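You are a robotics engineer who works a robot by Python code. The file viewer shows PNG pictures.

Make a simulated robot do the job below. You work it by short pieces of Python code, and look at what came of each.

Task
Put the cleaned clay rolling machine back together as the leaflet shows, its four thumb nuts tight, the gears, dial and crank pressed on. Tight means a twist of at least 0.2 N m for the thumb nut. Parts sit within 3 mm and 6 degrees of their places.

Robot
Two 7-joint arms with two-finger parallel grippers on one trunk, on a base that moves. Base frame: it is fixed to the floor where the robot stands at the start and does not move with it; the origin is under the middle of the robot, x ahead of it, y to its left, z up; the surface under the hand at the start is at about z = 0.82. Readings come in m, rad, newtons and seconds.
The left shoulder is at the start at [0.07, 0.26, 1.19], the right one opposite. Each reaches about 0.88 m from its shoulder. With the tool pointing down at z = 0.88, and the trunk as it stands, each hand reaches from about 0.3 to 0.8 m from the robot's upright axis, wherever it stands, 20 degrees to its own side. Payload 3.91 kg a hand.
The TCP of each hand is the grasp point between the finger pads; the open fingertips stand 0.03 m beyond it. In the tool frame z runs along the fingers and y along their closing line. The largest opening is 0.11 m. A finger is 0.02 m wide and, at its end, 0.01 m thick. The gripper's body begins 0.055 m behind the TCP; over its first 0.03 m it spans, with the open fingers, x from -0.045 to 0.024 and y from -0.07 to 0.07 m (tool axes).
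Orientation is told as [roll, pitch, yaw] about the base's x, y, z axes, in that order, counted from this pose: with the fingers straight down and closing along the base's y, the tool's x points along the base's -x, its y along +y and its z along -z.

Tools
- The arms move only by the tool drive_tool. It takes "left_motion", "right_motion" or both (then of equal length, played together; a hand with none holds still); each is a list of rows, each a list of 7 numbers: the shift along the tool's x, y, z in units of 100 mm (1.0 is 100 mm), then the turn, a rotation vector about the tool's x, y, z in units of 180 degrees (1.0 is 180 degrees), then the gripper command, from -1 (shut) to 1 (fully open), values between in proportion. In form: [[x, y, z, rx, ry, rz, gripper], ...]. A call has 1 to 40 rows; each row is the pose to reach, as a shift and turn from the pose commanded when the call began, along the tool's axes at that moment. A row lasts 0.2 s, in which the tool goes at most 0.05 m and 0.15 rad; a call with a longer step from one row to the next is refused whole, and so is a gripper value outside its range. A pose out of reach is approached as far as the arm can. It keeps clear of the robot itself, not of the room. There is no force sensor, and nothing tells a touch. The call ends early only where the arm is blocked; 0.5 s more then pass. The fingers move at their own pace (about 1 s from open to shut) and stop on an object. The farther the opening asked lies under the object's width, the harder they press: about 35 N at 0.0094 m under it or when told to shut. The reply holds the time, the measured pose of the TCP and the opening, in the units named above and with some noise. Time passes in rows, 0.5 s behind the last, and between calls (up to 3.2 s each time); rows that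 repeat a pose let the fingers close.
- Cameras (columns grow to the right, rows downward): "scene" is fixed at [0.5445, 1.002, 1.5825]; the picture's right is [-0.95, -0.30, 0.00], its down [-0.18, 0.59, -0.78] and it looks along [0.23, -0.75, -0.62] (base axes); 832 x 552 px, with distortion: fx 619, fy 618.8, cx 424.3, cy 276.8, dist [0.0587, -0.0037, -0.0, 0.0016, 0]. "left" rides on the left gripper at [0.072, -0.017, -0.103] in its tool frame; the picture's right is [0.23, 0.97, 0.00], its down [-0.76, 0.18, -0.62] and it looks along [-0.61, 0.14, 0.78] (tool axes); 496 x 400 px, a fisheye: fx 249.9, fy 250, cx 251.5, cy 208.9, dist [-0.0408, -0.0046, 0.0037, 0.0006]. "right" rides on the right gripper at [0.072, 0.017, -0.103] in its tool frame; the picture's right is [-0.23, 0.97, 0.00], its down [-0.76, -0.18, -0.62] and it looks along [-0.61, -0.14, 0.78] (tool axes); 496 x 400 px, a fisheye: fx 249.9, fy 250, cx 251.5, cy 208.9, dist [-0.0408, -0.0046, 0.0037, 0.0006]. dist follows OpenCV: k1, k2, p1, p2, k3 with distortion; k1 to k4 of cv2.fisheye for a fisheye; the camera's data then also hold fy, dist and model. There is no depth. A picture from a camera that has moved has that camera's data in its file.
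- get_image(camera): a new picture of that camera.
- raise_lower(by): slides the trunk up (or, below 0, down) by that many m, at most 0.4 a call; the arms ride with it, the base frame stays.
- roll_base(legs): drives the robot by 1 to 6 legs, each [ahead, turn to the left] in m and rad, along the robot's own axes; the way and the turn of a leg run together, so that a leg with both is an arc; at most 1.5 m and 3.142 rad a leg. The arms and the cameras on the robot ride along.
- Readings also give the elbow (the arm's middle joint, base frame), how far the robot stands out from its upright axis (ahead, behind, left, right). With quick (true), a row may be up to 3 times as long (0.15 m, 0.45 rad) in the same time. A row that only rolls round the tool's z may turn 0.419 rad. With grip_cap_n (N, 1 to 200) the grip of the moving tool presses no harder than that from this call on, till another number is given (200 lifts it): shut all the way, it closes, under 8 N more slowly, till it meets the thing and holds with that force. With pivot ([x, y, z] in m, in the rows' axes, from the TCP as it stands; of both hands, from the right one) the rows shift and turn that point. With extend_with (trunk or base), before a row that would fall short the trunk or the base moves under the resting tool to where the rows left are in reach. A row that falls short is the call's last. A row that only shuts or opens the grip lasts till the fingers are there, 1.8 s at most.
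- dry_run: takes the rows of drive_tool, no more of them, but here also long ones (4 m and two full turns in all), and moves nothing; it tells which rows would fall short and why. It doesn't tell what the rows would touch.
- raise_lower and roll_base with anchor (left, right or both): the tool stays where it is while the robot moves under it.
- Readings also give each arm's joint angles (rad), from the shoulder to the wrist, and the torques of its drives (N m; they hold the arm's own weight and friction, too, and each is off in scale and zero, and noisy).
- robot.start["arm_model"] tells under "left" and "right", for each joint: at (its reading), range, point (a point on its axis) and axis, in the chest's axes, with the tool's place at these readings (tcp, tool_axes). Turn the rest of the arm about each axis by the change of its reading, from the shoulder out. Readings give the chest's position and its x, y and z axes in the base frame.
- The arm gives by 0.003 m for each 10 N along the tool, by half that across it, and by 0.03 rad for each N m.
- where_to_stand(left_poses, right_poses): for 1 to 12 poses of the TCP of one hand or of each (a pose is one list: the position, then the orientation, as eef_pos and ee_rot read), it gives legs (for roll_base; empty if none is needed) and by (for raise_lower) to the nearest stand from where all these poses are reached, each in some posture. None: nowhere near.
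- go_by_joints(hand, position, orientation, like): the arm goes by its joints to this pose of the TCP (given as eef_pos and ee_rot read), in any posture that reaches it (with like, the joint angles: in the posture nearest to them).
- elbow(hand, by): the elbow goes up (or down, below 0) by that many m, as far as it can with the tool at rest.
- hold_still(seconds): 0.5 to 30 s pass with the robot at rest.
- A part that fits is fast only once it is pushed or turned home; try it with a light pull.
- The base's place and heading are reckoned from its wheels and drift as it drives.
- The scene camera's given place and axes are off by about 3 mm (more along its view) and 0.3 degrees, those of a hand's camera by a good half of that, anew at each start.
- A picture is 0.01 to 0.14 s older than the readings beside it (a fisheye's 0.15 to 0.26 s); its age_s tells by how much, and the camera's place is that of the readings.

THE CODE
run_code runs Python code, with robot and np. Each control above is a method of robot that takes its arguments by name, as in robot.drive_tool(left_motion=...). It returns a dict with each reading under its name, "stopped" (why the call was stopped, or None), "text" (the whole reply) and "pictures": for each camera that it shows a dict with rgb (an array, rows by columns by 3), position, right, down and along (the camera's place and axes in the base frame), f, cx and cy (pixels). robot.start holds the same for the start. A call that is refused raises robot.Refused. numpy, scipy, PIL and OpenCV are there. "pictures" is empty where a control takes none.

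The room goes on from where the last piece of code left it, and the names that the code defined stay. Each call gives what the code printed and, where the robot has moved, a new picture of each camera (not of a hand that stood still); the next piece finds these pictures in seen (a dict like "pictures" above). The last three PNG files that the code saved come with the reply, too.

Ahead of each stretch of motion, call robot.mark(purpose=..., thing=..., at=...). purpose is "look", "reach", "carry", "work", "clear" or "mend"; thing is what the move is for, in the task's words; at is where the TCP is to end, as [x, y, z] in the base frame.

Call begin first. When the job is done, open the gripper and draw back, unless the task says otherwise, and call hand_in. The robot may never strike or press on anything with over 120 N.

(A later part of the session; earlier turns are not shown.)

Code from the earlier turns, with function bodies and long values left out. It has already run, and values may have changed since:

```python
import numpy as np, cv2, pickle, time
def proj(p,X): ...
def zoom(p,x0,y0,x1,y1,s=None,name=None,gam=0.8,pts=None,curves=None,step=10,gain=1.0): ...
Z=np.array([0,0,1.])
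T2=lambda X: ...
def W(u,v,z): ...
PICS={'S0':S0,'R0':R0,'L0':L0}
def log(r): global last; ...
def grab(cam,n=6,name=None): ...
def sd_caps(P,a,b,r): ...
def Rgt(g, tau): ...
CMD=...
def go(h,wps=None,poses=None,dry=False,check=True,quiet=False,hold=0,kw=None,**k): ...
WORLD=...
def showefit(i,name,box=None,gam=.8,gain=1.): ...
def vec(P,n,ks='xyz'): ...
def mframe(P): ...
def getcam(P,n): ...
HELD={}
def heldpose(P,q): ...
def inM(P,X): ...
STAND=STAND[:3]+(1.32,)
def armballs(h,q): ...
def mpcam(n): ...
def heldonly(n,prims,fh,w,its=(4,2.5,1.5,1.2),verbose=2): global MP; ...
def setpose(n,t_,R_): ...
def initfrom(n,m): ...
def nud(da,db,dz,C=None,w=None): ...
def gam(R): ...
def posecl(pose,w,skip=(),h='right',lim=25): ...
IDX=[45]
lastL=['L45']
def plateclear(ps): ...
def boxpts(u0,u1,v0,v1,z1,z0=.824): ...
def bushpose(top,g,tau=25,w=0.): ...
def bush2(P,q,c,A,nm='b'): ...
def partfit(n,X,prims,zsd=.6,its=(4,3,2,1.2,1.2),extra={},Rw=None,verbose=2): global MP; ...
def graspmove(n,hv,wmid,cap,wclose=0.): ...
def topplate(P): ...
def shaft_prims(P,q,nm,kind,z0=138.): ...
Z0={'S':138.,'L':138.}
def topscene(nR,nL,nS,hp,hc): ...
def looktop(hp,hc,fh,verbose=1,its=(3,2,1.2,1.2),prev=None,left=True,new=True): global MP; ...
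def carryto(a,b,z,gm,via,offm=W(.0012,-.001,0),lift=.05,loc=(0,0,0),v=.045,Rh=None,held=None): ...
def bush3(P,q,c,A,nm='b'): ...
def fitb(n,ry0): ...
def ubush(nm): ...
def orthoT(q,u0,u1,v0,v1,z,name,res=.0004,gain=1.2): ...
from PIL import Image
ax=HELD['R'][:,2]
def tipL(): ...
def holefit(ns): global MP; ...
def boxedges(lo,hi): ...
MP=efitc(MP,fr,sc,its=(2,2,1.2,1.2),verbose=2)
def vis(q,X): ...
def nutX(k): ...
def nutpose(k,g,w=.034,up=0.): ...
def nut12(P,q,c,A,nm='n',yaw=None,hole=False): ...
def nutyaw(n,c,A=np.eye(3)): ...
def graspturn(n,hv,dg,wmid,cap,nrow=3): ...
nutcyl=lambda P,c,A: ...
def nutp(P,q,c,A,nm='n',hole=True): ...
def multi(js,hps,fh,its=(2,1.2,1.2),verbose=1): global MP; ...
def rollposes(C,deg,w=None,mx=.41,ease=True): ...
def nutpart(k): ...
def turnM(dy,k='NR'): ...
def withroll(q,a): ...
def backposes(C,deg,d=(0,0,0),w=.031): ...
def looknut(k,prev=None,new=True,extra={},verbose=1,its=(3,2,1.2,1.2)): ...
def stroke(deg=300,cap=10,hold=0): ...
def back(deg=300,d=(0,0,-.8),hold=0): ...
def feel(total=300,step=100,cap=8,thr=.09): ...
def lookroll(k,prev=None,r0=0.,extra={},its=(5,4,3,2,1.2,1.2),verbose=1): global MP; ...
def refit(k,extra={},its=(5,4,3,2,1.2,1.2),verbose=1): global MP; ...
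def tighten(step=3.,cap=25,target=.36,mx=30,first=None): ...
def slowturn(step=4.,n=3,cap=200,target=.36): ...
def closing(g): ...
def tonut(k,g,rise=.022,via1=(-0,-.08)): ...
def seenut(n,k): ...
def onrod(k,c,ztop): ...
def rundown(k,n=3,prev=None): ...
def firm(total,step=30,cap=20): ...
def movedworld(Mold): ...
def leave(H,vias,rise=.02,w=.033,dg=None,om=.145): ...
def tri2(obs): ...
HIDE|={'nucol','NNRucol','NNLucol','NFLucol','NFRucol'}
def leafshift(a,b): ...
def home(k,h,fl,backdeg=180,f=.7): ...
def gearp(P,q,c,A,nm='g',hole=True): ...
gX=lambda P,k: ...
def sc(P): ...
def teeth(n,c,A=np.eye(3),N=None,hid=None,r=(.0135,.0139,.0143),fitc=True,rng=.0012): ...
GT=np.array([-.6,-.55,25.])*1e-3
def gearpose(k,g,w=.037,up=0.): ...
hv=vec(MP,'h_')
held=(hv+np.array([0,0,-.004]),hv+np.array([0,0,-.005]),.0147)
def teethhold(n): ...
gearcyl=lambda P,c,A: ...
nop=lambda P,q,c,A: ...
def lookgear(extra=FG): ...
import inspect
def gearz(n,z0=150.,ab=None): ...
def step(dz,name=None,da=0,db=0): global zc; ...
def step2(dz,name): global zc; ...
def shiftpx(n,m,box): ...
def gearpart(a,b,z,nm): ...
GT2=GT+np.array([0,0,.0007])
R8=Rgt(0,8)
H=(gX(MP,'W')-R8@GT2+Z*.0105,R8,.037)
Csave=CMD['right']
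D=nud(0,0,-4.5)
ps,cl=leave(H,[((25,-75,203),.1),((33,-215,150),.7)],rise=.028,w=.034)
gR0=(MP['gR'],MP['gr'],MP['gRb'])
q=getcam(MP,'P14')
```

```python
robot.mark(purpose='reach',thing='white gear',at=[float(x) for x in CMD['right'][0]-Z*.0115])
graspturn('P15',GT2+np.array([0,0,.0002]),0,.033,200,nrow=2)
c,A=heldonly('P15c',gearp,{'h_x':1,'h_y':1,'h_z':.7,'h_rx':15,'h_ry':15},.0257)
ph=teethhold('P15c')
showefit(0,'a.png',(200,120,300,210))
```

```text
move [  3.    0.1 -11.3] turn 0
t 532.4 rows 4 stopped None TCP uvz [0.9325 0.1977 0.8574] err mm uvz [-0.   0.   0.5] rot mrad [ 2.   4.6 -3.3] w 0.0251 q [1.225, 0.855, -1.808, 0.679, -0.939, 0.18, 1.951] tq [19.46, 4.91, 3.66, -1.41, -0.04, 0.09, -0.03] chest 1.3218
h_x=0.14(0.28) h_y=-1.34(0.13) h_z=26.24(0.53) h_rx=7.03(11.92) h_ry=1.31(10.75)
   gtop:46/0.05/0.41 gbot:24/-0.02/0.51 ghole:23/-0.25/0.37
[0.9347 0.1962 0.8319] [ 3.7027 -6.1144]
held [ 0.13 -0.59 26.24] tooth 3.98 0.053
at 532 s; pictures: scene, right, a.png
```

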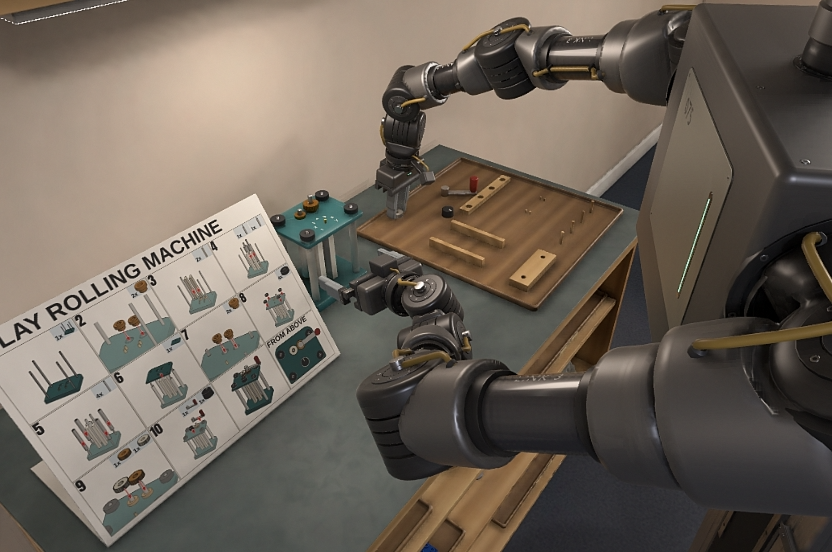

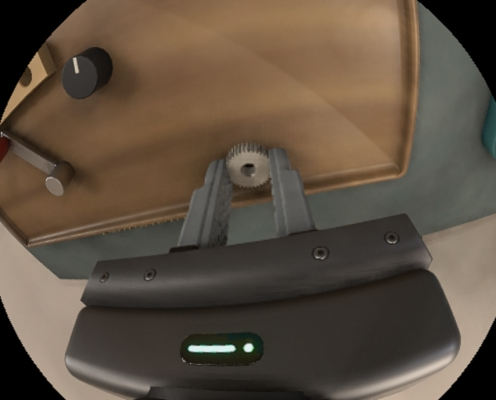

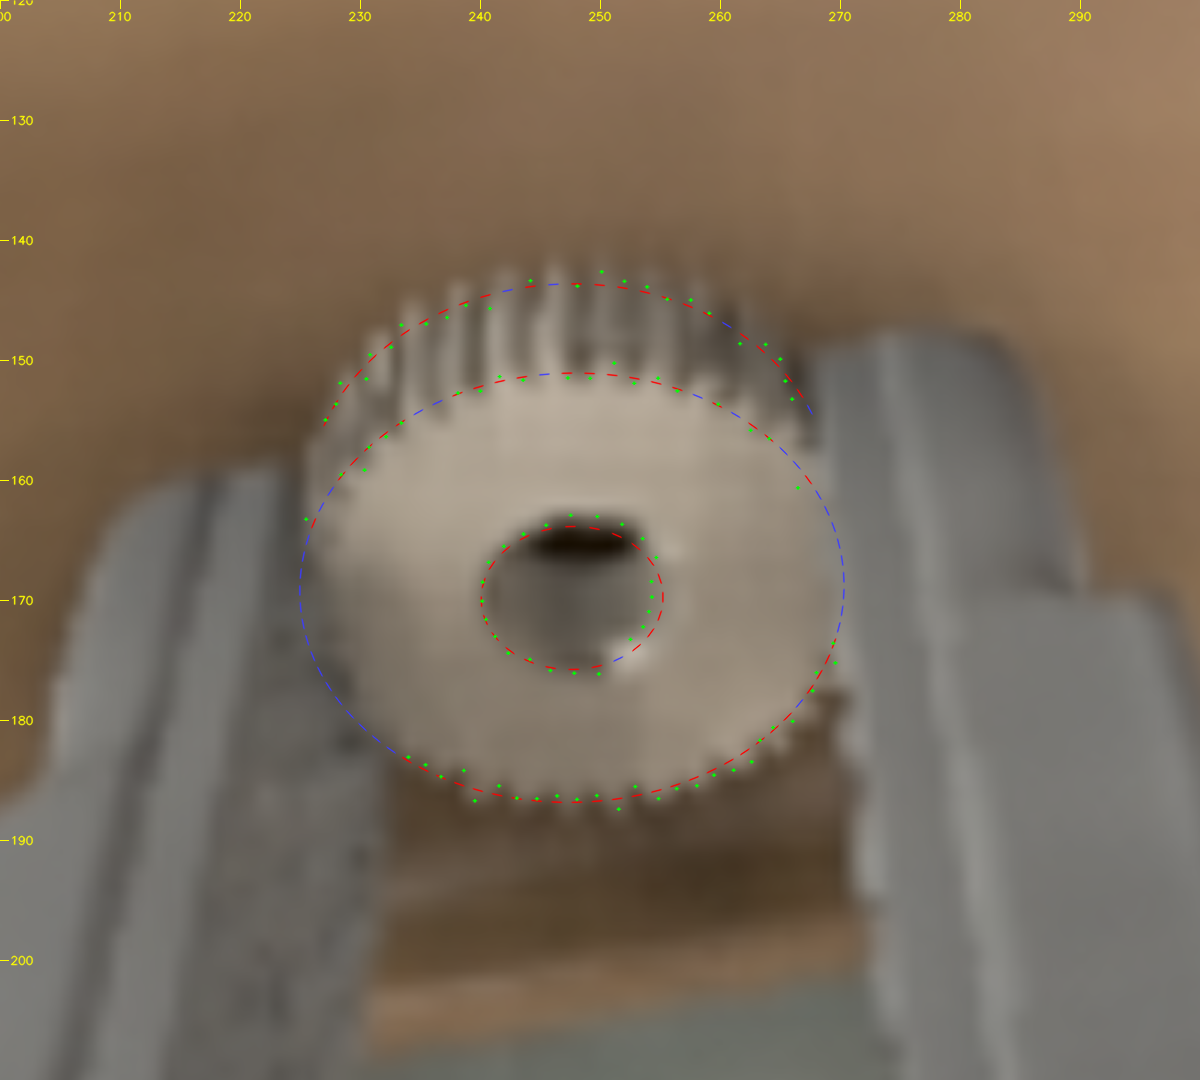

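```python
MP.update(h_rx=0.,h_ry=0.); WORLD.pop('gearW',None)
tS=np.array([MP['SSa']+MP['SSta']*.0255,MP['SSb']+MP['SStb']*.0255]); print(tS)
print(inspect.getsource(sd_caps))
hv=vec(MP,'h_'); ax=HELD['R'][:,2]
held=(hv-ax*.004,hv-ax*.0041,.0145)
ps=carryto(tS[0],tS[1],163.,90,[((5,-150,5),.75),((0,-70,22),.95),((0,-12,22),1)],offm=np.zeros(3),lift=.03,held=held)
go('right',poses=ps,hold=2,dry=True)
for p_ in ps: print(np.round(inM(MP,p_[0]+p_[1]@hv)),round(gam(p_[1])))
```

```text
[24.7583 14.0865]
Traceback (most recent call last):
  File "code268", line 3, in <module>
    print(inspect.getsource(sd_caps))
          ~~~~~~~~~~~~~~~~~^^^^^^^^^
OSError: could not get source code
at 532 s; pictures: none, as the robot has not moved
```

```python
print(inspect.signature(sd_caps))
hv=vec(MP,'h_'); ax=HELD['R'][:,2]
ps=carryto(tS[0],tS[1],163.,90,[((5,-150,5),.75),((0,-70,22),.95),((0,-12,22),1)],offm=np.zeros(3),lift=.03)
go('right',poses=ps,hold=2,dry=True)
for p_ in ps: print(np.round(inM(MP,p_[0]+p_[1]@hv)),round(gam(p_[1])))
```

```text
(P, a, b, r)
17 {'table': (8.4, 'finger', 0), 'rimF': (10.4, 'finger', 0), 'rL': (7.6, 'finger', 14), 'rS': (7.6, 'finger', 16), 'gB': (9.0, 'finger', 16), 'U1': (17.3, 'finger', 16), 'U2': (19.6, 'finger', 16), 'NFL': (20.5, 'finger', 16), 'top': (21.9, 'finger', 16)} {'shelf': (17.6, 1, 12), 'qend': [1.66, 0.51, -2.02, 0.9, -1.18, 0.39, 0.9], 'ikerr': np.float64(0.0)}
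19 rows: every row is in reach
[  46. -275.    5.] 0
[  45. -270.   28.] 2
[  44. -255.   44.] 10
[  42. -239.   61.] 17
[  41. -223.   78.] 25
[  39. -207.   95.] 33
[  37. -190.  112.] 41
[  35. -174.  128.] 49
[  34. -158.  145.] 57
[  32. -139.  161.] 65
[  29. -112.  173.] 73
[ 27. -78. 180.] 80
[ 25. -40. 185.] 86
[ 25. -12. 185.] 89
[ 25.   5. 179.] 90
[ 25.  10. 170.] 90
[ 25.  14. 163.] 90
at 532 s; pictures: scene
```

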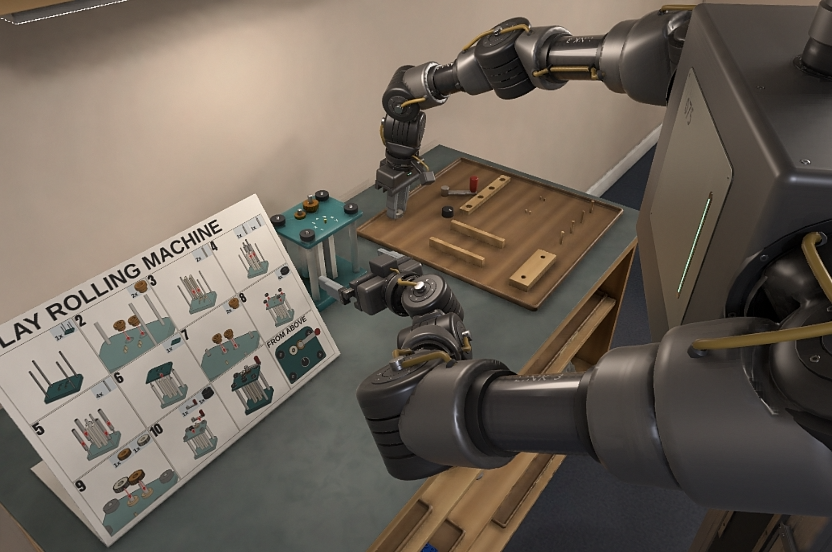

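```python
ps=carryto(tS[0],tS[1],163.,90,[((5,-150,5),.75),((0,-70,21),.95),((0,-3,21),1)],offm=np.zeros(3),lift=.03)
for p_ in ps[-6:]: print(np.round(inM(MP,p_[0]+p_[1]@hv)),round(gam(p_[1])))
robot.mark(purpose='carry',thing='white gear',at=[float(x) for x in ps[-1][0]])
go('right',poses=ps,hold=2)
HIDE|={'U1top'}
c,A=looktop(gearp,gearcyl,{'h_x':.3,'h_y':.3,'h_z':.5,'LLa':.3,'LLb':.3},prev='R110')
showefit(0,'a.png',(150,50,400,260))
```

```text
17 {'table': (8.4, 'finger', 0), 'rimF': (10.4, 'finger', 0), 'rL': (9.5, 'finger', 14), 'rS': (7.6, 'finger', 16), 'gB': (9.0, 'finger', 16), 'U1': (17.3, 'finger', 16), 'U2': (19.6, 'finger', 16), 'NFL': (20.5, 'finger', 16), 'top': (21.9, 'finger', 16)} {'shelf': (18.5, 1, 12), 'qend': [1.66, 0.51, -2.02, 0.9, -1.18, 0.39, 0.9], 'ikerr': np.float64(0.0)}
[ 27. -75. 180.] 81
[ 25. -37. 184.] 86
[ 25.  -8. 184.] 88
[ 25.   9. 181.] 90
[ 25.  13. 171.] 90
[ 25.  14. 163.] 90
t 536.5 rows 19 stopped None TCP uvz [0.9224 0.485  1.0268] err mm uvz [-2.1  1.6  0.2] rot mrad [ 2.6 -1.1 -1.4] w 0.0251 q [1.674, 0.511, -2.033, 0.93, -1.168, 0.4, 0.93] tq [26.17, -0.84, 5.32, -1.92, -0.08, 0.25, -0.05] chest 1.3184
h_x=0.41(0.13) h_y=-0.21(0.12) h_z=25.77(0.22) LLa=25.40(0.13) LLb=-14.14(0.19) R117.x=0.13(0.09) R117.rx=4.26(1.09) R117.y=-1.61(0.09) R117.ry=-1.96(1.46) R117.z=-0.17(0.12) R117.rz=0.21(0.74) sdx=0.23(0.08) sdy=0.12(0.07) L117.x=-0.81(0.27) L117.rx=-0.04(1.12) L117.y=0.97(0.19) L117.ry=0.78(1.55) L117.z=-0.09(0.24) L117.rz=0.29(1.41)
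held at [ 23.63  14.3  164.05] tilt [-3.  -7.5]
R117 [-0.82  0.39  0.61] [ 7.4 -3.2 -0.7] reading [-2.1  1.6  0.2] prior [-1.5  1.9  0.8]
at 536 s; pictures: scene, right, a.png
```

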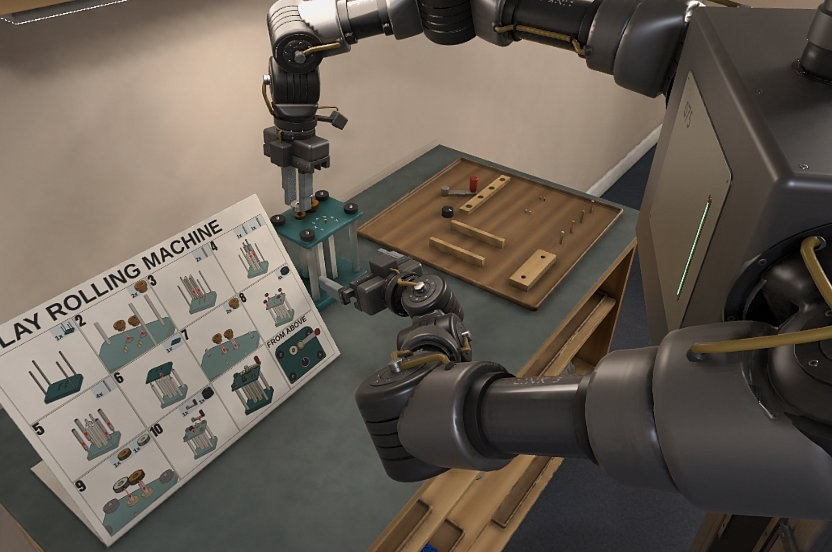

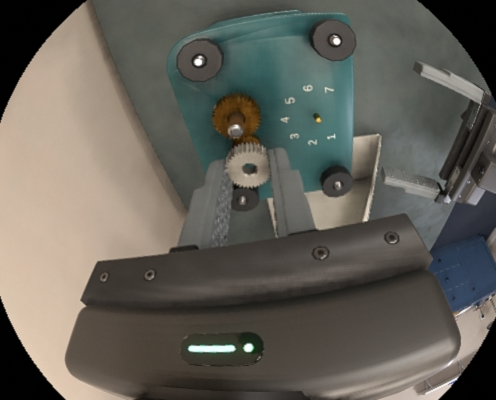

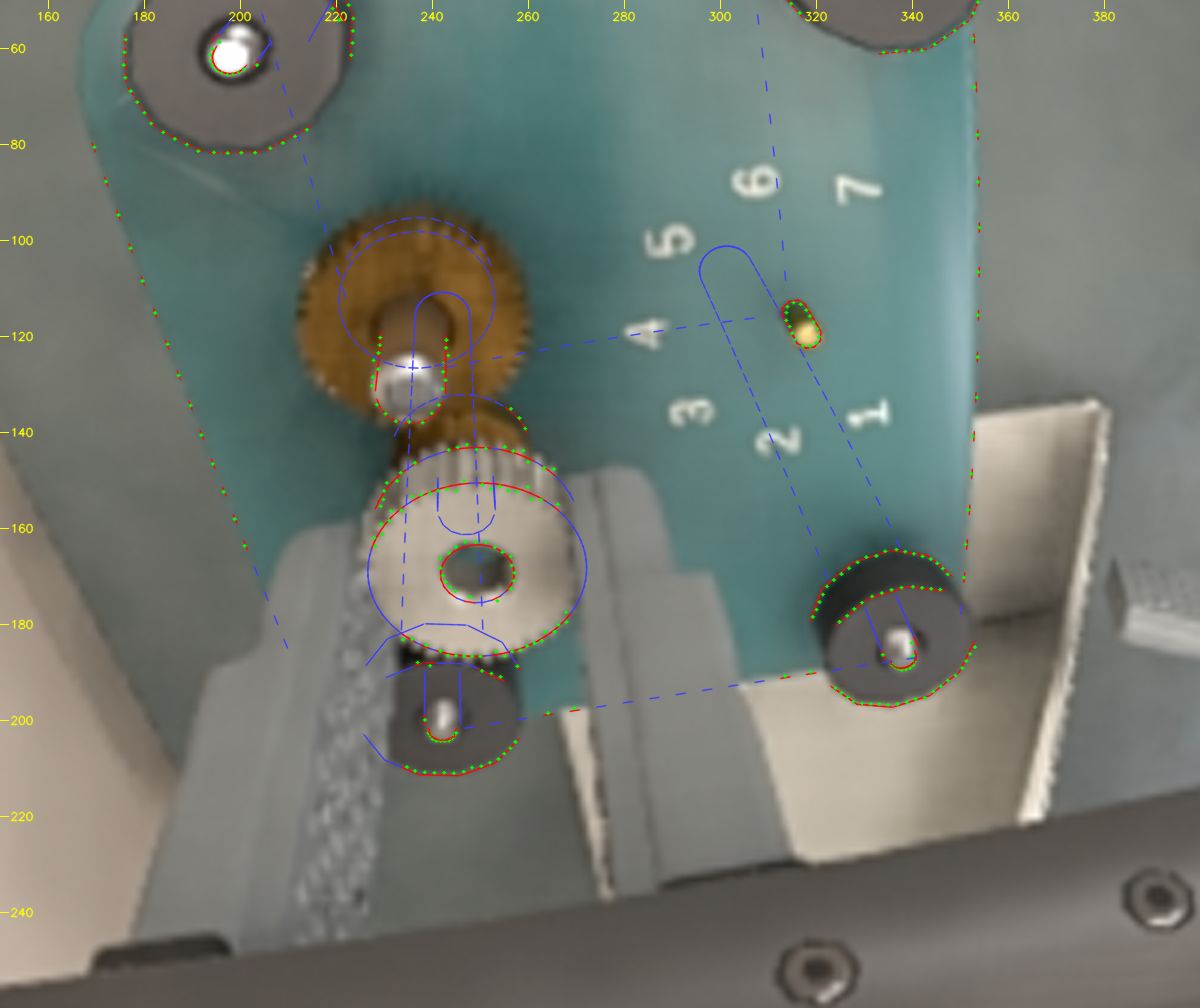

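```python
ph=teethhold('R117'); c,A=heldpose(MP,getcam(MP,'R117')); m=inM(MP,c); print(np.round(m,2))
d=(tS+np.array([.15,-.1])-m[:2])*.8; print(d)
p1=nud(d[0],d[1],-3.); p2=nud(d[0],d[1],-5.5); p3=nud(d[0],d[1],-8.5)
robot.mark(purpose='carry',thing='white gear',at=[float(x) for x in p3[0]])
go('right',poses=[p1,p2,p3],hold=2)
c,A=looktop(nop,gearcyl,{'h_z':.1,'LLa':.3,'LLb':.3}); ph=teethhold('R118'); print(np.round(inM(MP,heldpose(MP,getcam(MP,'R118'))[0]),2))
showefit(0,'a.png',(190,80,320,230))
```

```text
held [ 0.37 -0.46 25.78] tooth 3.7 0.064
[ 23.88  14.34 164.05]
[ 0.8203 -0.2798]
t 537.6 rows 5 stopped None TCP uvz [0.9254 0.4823 1.0184] err mm uvz [ 0.2 -0.9  0.3] rot mrad [ 2.6 -1.1 -1.4] w 0.0251 q [1.658, 0.508, -2.037, 0.911, -1.155, 0.403, 0.92] tq [26.0, -0.93, 5.22, -1.81, -0.05, 0.18, -0.02] chest 1.3184
h_z=25.75(0.10) LLa=25.56(0.12) LLb=-14.33(0.17) R118.x=-0.42(0.08) R118.rx=4.23(1.07) R118.y=-0.70(0.08) R118.ry=-1.63(1.38) R118.z=0.36(0.10) R118.rz=0.60(0.74) sdx=0.18(0.08) sdy=0.10(0.07) L118.x=-0.82(0.27) L118.rx=0.36(1.15) L118.y=0.96(0.20) L118.ry=0.47(1.55) L118.z=0.05(0.24) L118.rz=0.33(1.40)
held at [ 25.43  12.87 155.61] tilt [-2.1 -7.3]
R118 [-0.1  -0.81  0.63] [ 7.2 -2.4 -1.1] reading [ 0.2 -0.9  0.3] prior [ 0.1 -0.   0.3]
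held [ 0.37 -0.46 25.75] tooth 3.66 0.08
[ 25.43  12.87 155.61]
at 538 s; pictures: scene, right, a.png
```

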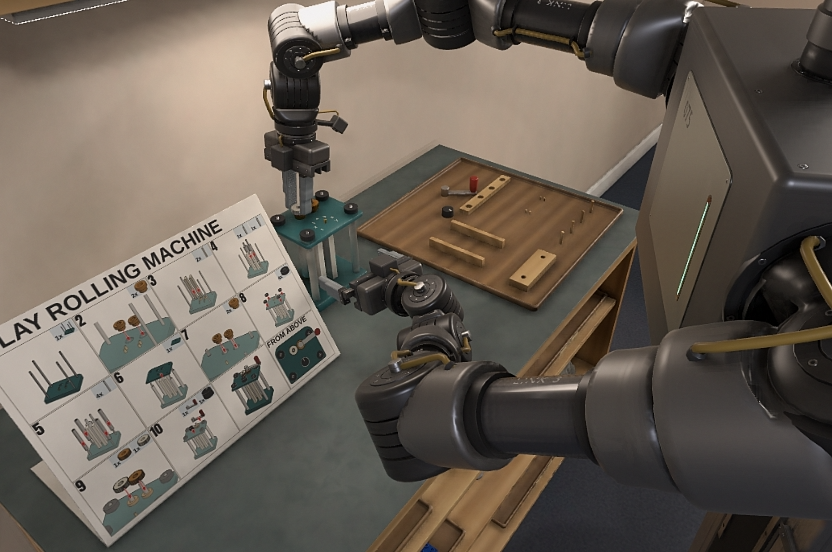

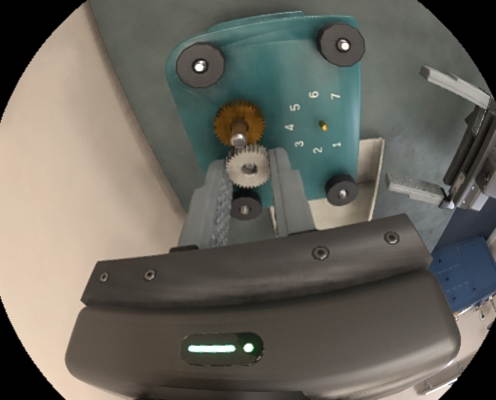

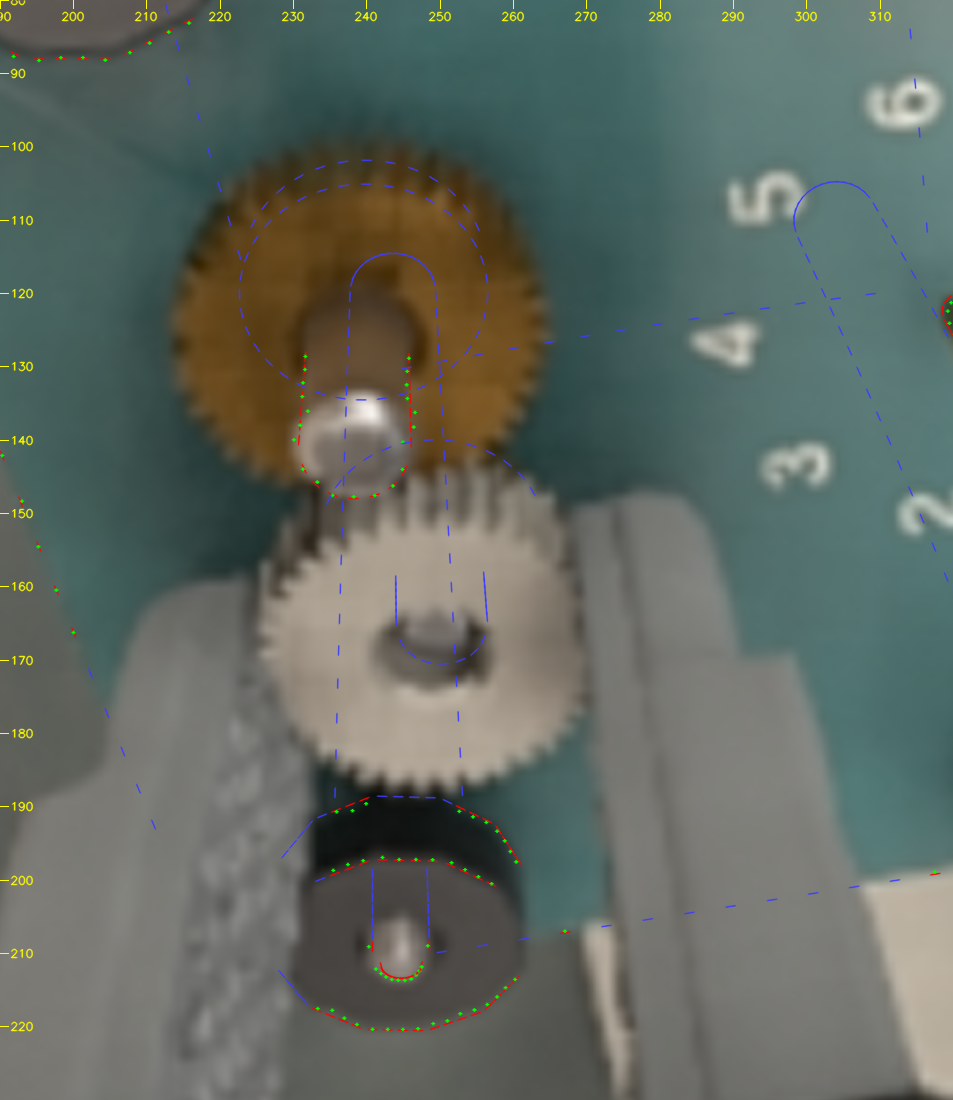

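```python
p1=nud(-.3,.6,-4.); p2=nud(-.3,.6,-8.); p3=nud(-.3,.6,-12.2)
robot.mark(purpose='work',thing='white gear',at=[float(x) for x in nud(-.3,.6,-5)[0]])
go('right',poses=[p1,p2,p3],hold=2)
Z0['S']=150.9
IDX[0]=119; grab('right',5,'R119'); grab('scene',8,'S119'); grab('left',4,'L119'); initfrom('L119',lastL[0]); lastL[0]='L119'
t_,R_=getcam(MP,'R118')['T']; setpose('R119',t_+mframe(MP)[1]@np.array([-.3,.6,-5])*1e-3,R_)
c,A=looktop(nop,gearcyl,{'h_z':.1,'LLa':.3,'LLb':.3},new=False); ph=teethhold('R119'); print(np.round(inM(MP,heldpose(MP,getcam(MP,'R119'))[0]),2))
showefit(0,'a.png',(190,80,320,230))
```

```text
t 539.1 rows 5 stopped None TCP uvz [0.9257 0.484  1.0129] err mm uvz [0.7 0.3 7. ] rot mrad [ 4.6 -1.2 -2.4] w 0.0251 q [1.644, 0.496, -2.04, 0.885, -1.148, 0.41, 0.911] tq [18.46, -1.2, 2.77, -0.73, -0.27, -0.07, -0.11] chest 1.319
h_z=25.70(0.10) LLa=25.56(0.12) LLb=-14.42(0.17) R119.x=-0.76(0.07) R119.rx=2.20(1.00) R119.y=-0.43(0.07) R119.ry=-1.51(1.37) R119.z=0.43(0.10) R119.rz=0.34(0.74) sdx=0.21(0.08) sdy=0.09(0.07) L119.x=-1.08(0.27) L119.rx=0.35(1.11) L119.y=0.79(0.20) L119.ry=0.63(1.55) L119.z=-0.25(0.24) L119.rz=0.12(1.40)
held at [ 24.75  13.94 150.74] tilt [-2.7 -7.2]
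R119 [-0.48 -0.32  7.92] [ 7.1 -3.  -1.6] reading [0.7 0.3 7. ] prior [0.1 0.3 7.5]
held [ 0.33 -0.44 25.71] tooth 3.6 0.076
[ 24.74  13.98 150.74]
at 539 s; pictures: scene, right, a.png
```

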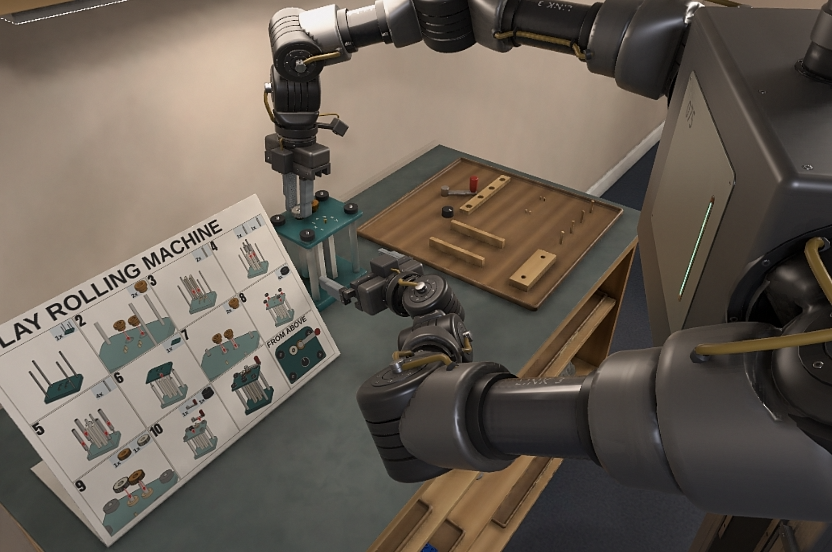

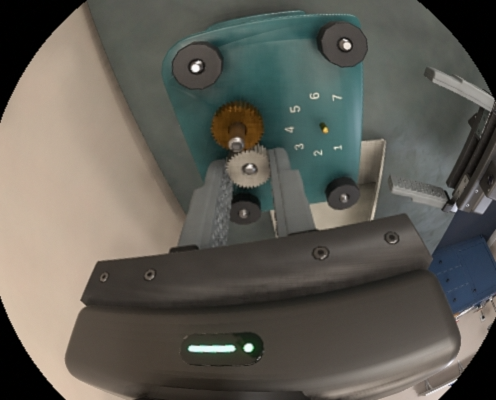

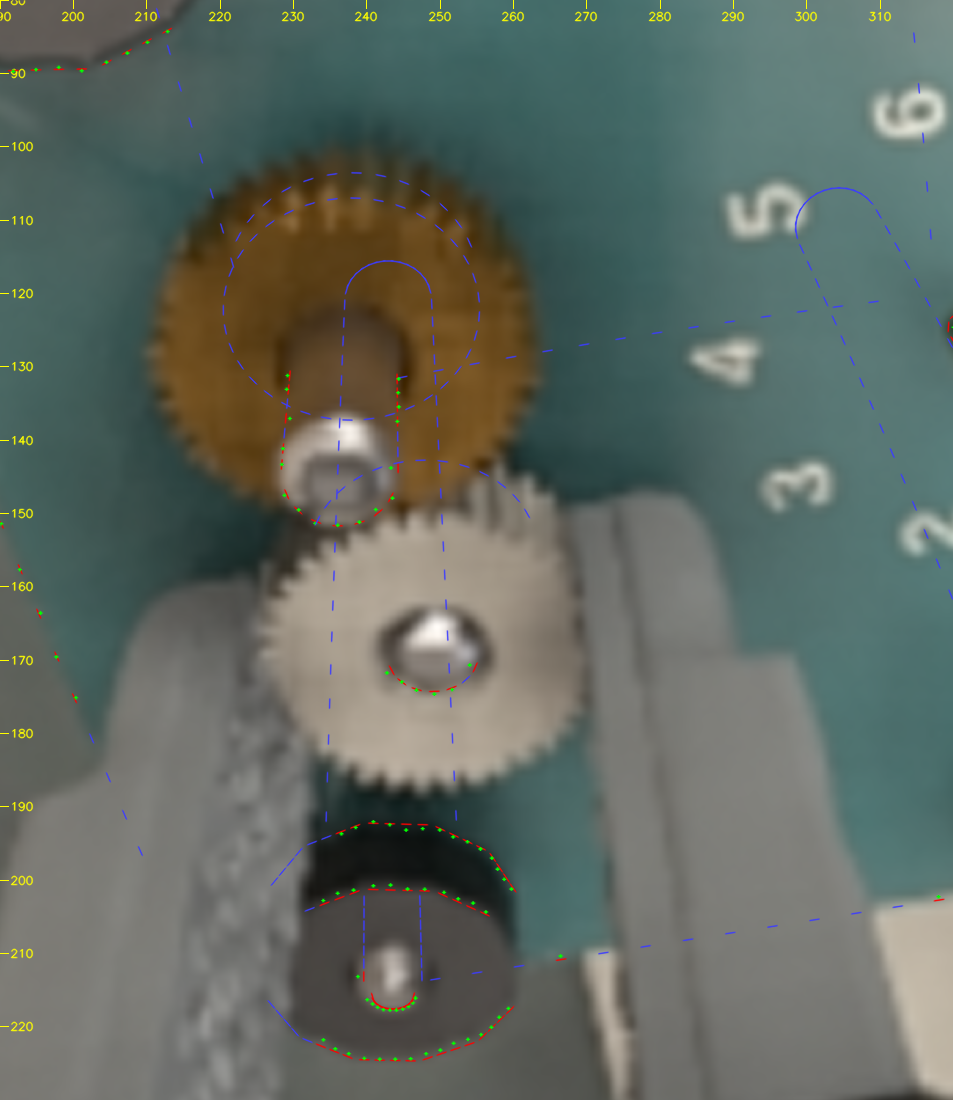

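```python
robot.mark(purpose='work',thing='white gear',at=[float(x) for x in nud(0,0,8)[0]])
go('right',poses=[nud(0,0,6.5),nud(0,0,9.8)],hold=2)
grab('right',5,'G8')
BX={'short tip':(243,162,256,176),'long tip':(228,136,245,152),'pin':(317,120,332,136)}
print({k:shiftpx('R119','G8',b) for k,b in BX.items()})
ims=[cv2.resize(PICS[n]['rgb'][100:200,205:285],None,fx=7,fy=7,interpolation=cv2.INTER_CUBIC) for n in ['R119','G8'] if n in PICS]
Image.fromarray(np.hstack(ims)).save('b.png')
```

```text
t 540.0 rows 4 stopped None TCP uvz [0.9256 0.4846 1.015 ] err mm uvz [ 0.6  0.9 -0.7] rot mrad [-0.4  1.8 -1. ] w 0.0251 q [1.649, 0.497, -2.039, 0.892, -1.159, 0.407, 0.913] tq [27.12, -1.06, 5.5, -2.0, 0.02, 0.19, -0.01] chest 1.3188
{'short tip': array([ 0.98,  0.  , -0.1 ]), 'long tip': array([ 0.9,  1.5, -1.4]), 'pin': array([ 0.98,  0.9 , -0.9 ])}
at 540 s; pictures: scene, b.png
```

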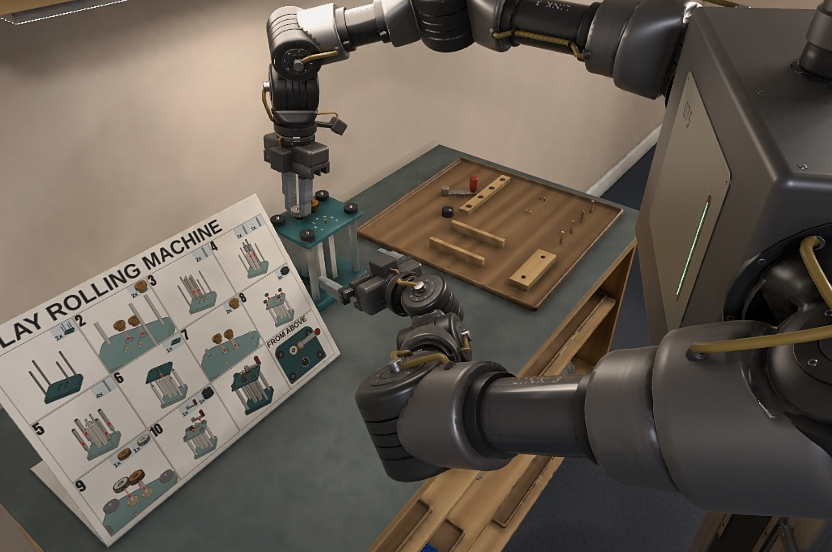

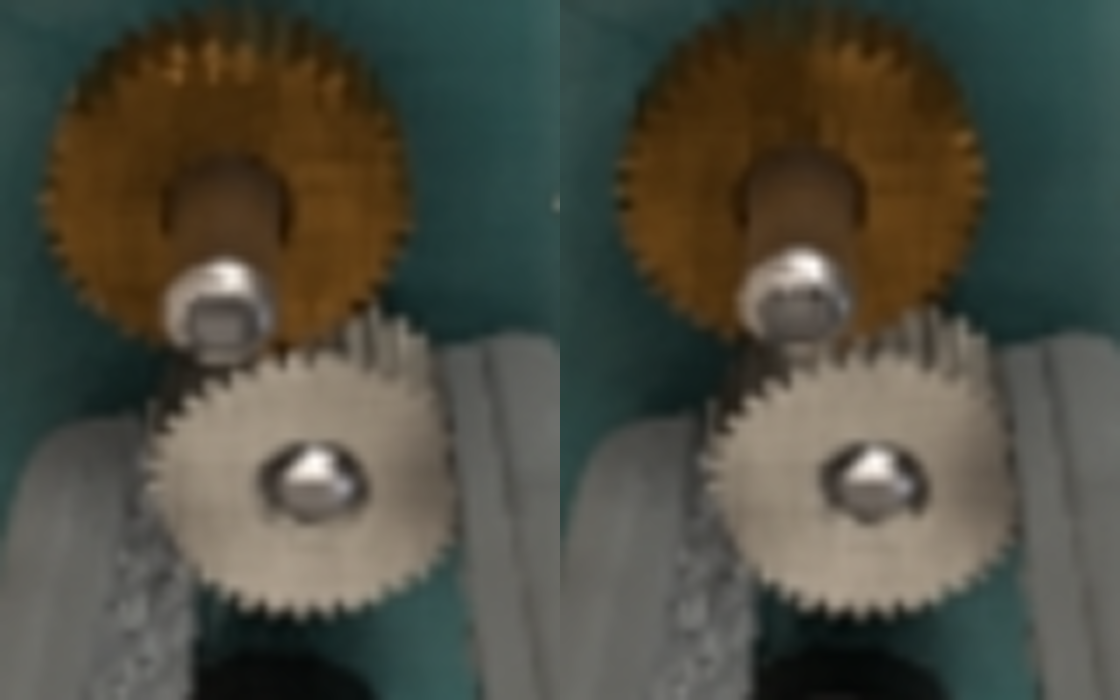

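```python
Lp=WORLD['leaflet']; 
g=grab('scene',30,'SLF')
zoom(PICS['SLF'],160,300,340,480,name='a.png')
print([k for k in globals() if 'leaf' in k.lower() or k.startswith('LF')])
print([k for k in PICS if not (k[0] in 'RSLG' and k[1:].isdigit())])
```

```text
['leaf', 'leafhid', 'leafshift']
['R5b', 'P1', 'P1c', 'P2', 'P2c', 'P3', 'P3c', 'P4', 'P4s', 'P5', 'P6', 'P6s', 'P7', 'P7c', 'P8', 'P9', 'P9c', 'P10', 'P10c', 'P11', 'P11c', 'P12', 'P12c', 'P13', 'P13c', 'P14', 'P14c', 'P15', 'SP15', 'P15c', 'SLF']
at 540 s; pictures: a.png
```

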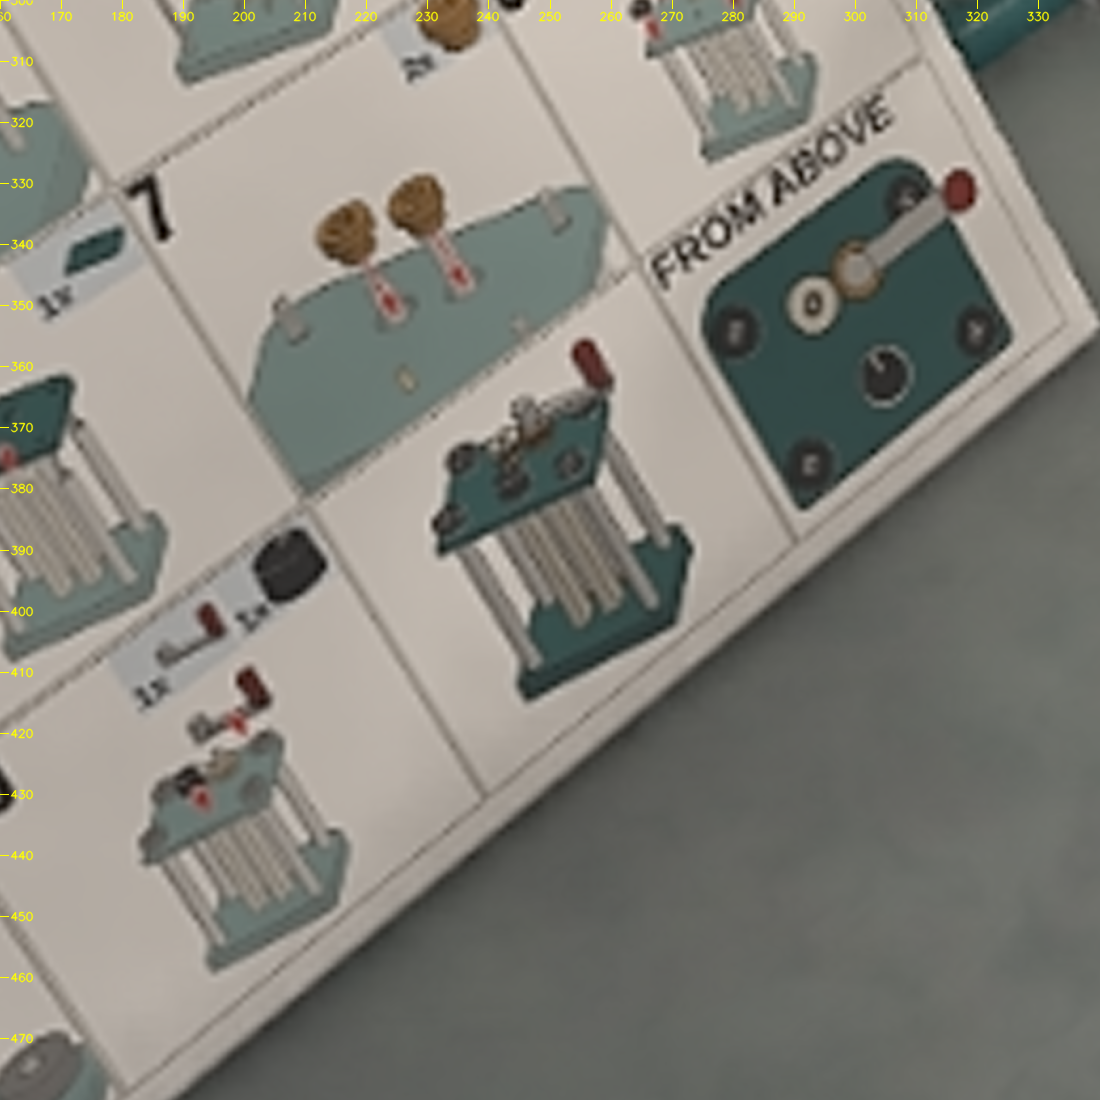

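```python
src=np.float32([[280.2,354.2],[308.3,333.0],[320.3,354.2],[292.7,376.2]])  # FL, FR, NR, NL
ab=np.float32([[37,54],[37,-54],[-37,-54],[-37,54]]); s=5
dst=np.float32([[550-b*s,400-a*s] for a,b in ab])
Hm=cv2.getPerspectiveTransform(src,dst); o=cv2.warpPerspective(PICS['SLF']['f32'],Hm,(1100,760),flags=cv2.INTER_CUBIC)
o=np.clip(255*(np.clip(o*1.3,0,255)/255)**.7,0,255).astype(np.uint8); o=np.ascontiguousarray(o)
cv2.line(o,(0,400-25*s),(1100,400-25*s),(255,255,0),1); cv2.line(o,(550,0),(550,760),(255,255,0),1)
Image.fromarray(o).save('a.png')
zoom(PICS['P15'],0,30,140,200,name='b.png',gain=1.3)
```

```text
at 540 s; pictures: a.png, b.png
```

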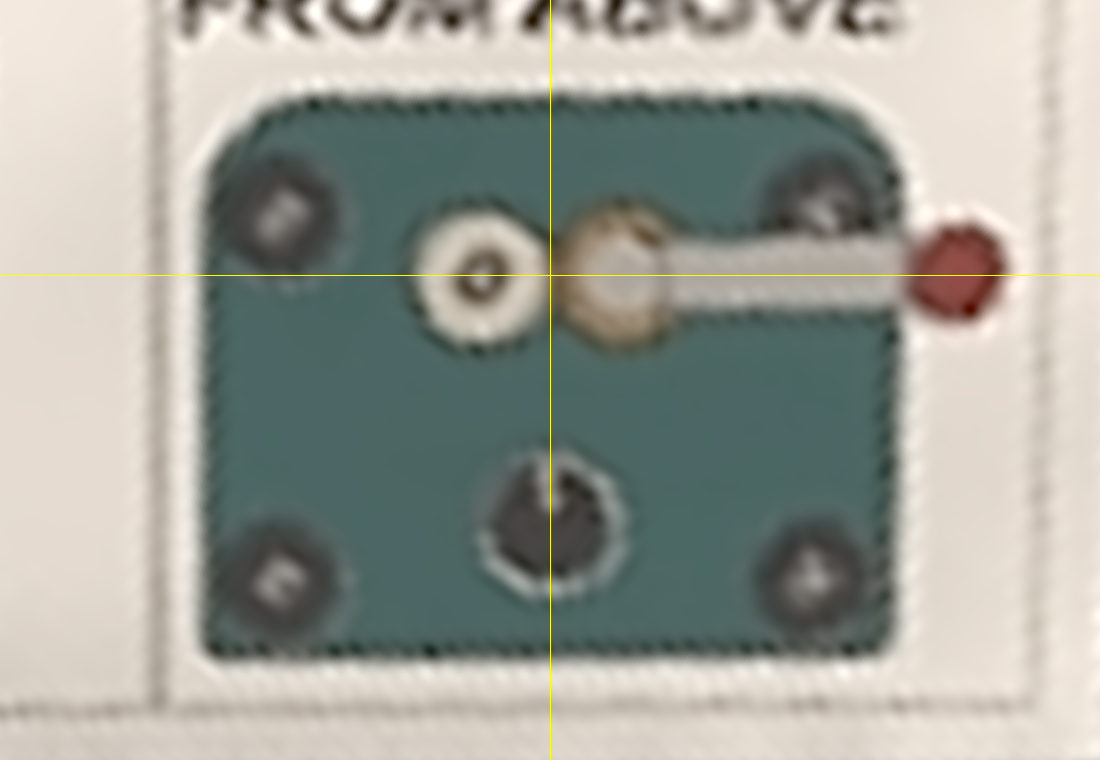

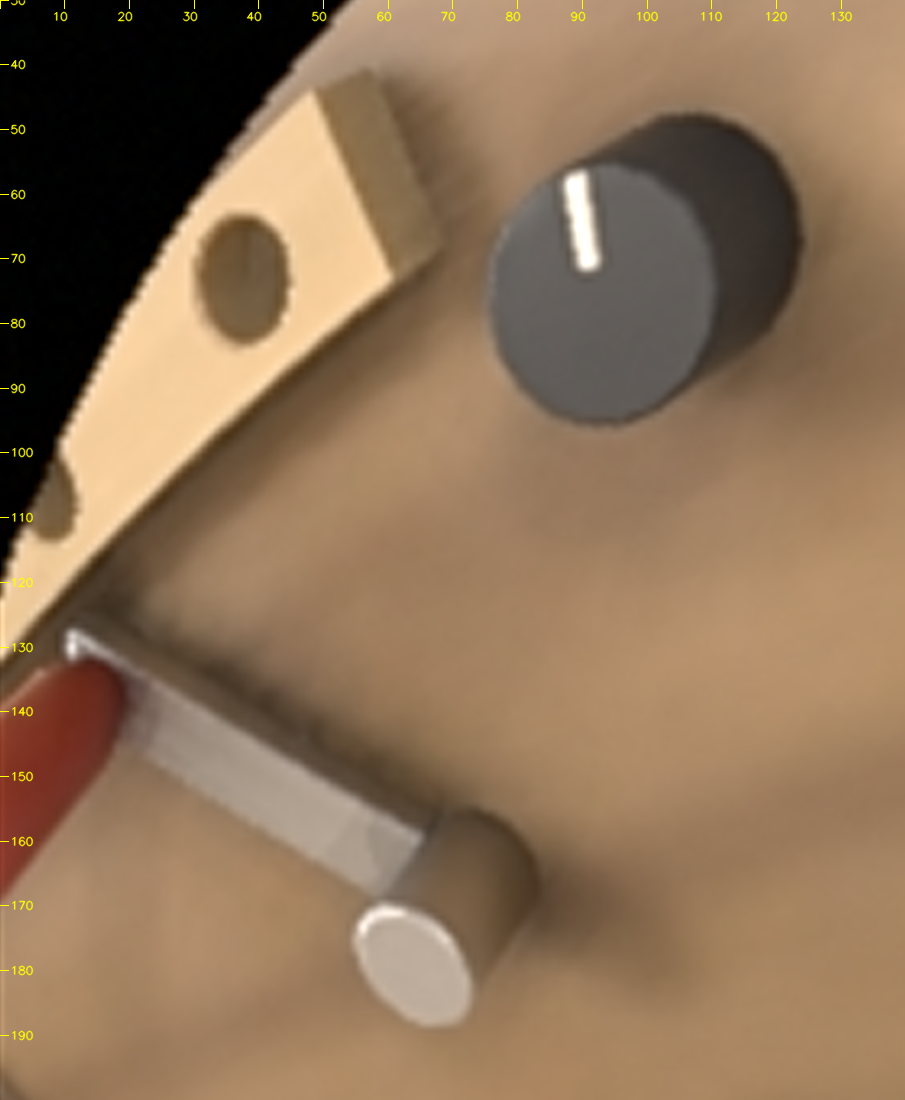

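```python
Xd=W(.843,.131,.841); Xh=W(.896,.063,.841); Xk=W(.8435,.021,.864)
ims=[]
for n in ['P4','P8','P10','P11','P11c','P12','P12c','P13','P13c','P15','P15c']:
    q=getcam(MP,n) if n+'.x' in MP else mpcam(n)
    print(n,[ (np.round(proj(q,X)).tolist(),round(np.linalg.norm(q['position']-X),3)) for X in (Xd,Xh,Xk)])
rows=[]
for n in ['P11','P12','P13','P10']:
    rows.append(np.clip(PICS[n]['f32']*1.2,0,255).astype(np.uint8)[:290])
Image.fromarray(cv2.resize(np.vstack([np.hstack(rows[:2]),np.hstack(rows[2:])]),None,fx=1.6,fy=1.6,interpolation=cv2.INTER_CUBIC)).save('a.png')
```

```text
P4 [([103.0, 88.0], np.float64(0.142)), ([-1.0, 41.0], np.float64(0.175)), ([53.0, -77.0], np.float64(0.165))]
P8 [([360.0, 243.0], np.float64(0.33)), ([296.0, 253.0], np.float64(0.308)), ([304.0, 250.0], np.float64(0.237))]
P10 [([152.0, -2.0], np.float64(0.149)), ([284.0, -82.0], np.float64(0.161)), ([377.0, 0.0], np.float64(0.13))]
P11 [([291.0, 202.0], np.float64(0.174)), ([395.0, 203.0], np.float64(0.206)), ([378.0, 278.0], np.float64(0.235))]
P11c [([291.0, 213.0], np.float64(0.165)), ([400.0, 212.0], np.float64(0.198)), ([381.0, 288.0], np.float64(0.23))]
P12 [([123.0, 123.0], np.float64(0.166)), ([195.0, 2.0], np.float64(0.144)), ([306.0, 71.0], np.float64(0.119))]
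P12c [([113.0, 130.0], np.float64(0.153)), ([190.0, -4.0], np.float64(0.13)), ([315.0, 73.0], np.float64(0.104))]
P13 [([69.0, 172.0], np.float64(0.212)), ([85.0, 66.0], np.float64(0.172)), ([162.0, 105.0], np.float64(0.126))]
P13c [([59.0, 180.0], np.float64(0.202)), ([71.0, 68.0], np.float64(0.161)), ([151.0, 111.0], np.float64(0.113))]
P15 [([93.0, 75.0], np.float64(0.149)), ([65.0, 176.0], np.float64(0.203)), ([-7.0, 161.0], np.float64(0.219))]
P15c [([81.0, 77.0], np.float64(0.14)), ([57.0, 183.0], np.float64(0.196)), ([-17.0, 167.0], np.float64(0.214))]
at 540 s; pictures: a.png
```

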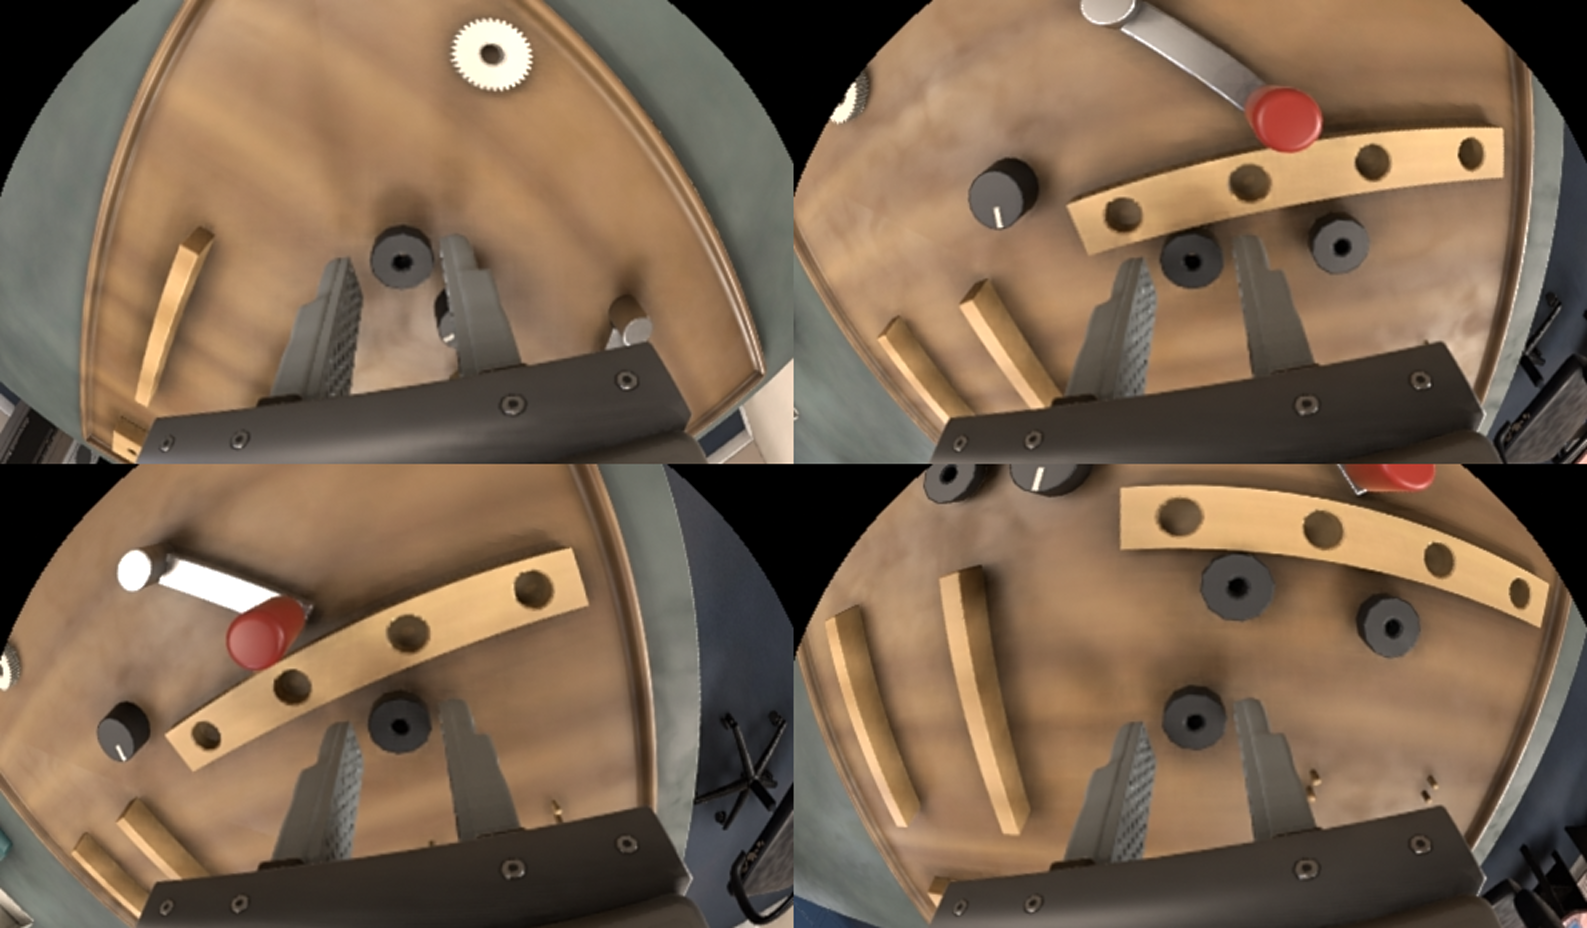

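```python
zoom(PICS['P13'],60,40,210,140,name='a.png',gain=.9)
zoom(PICS['P12'],165,0,345,110,name='b.png',gain=1.)
zoom(PICS['SLF'],430,165,490,225,name='c.png',gain=1.3)
```

```text
at 540 s; pictures: a.png, b.png, c.png
```

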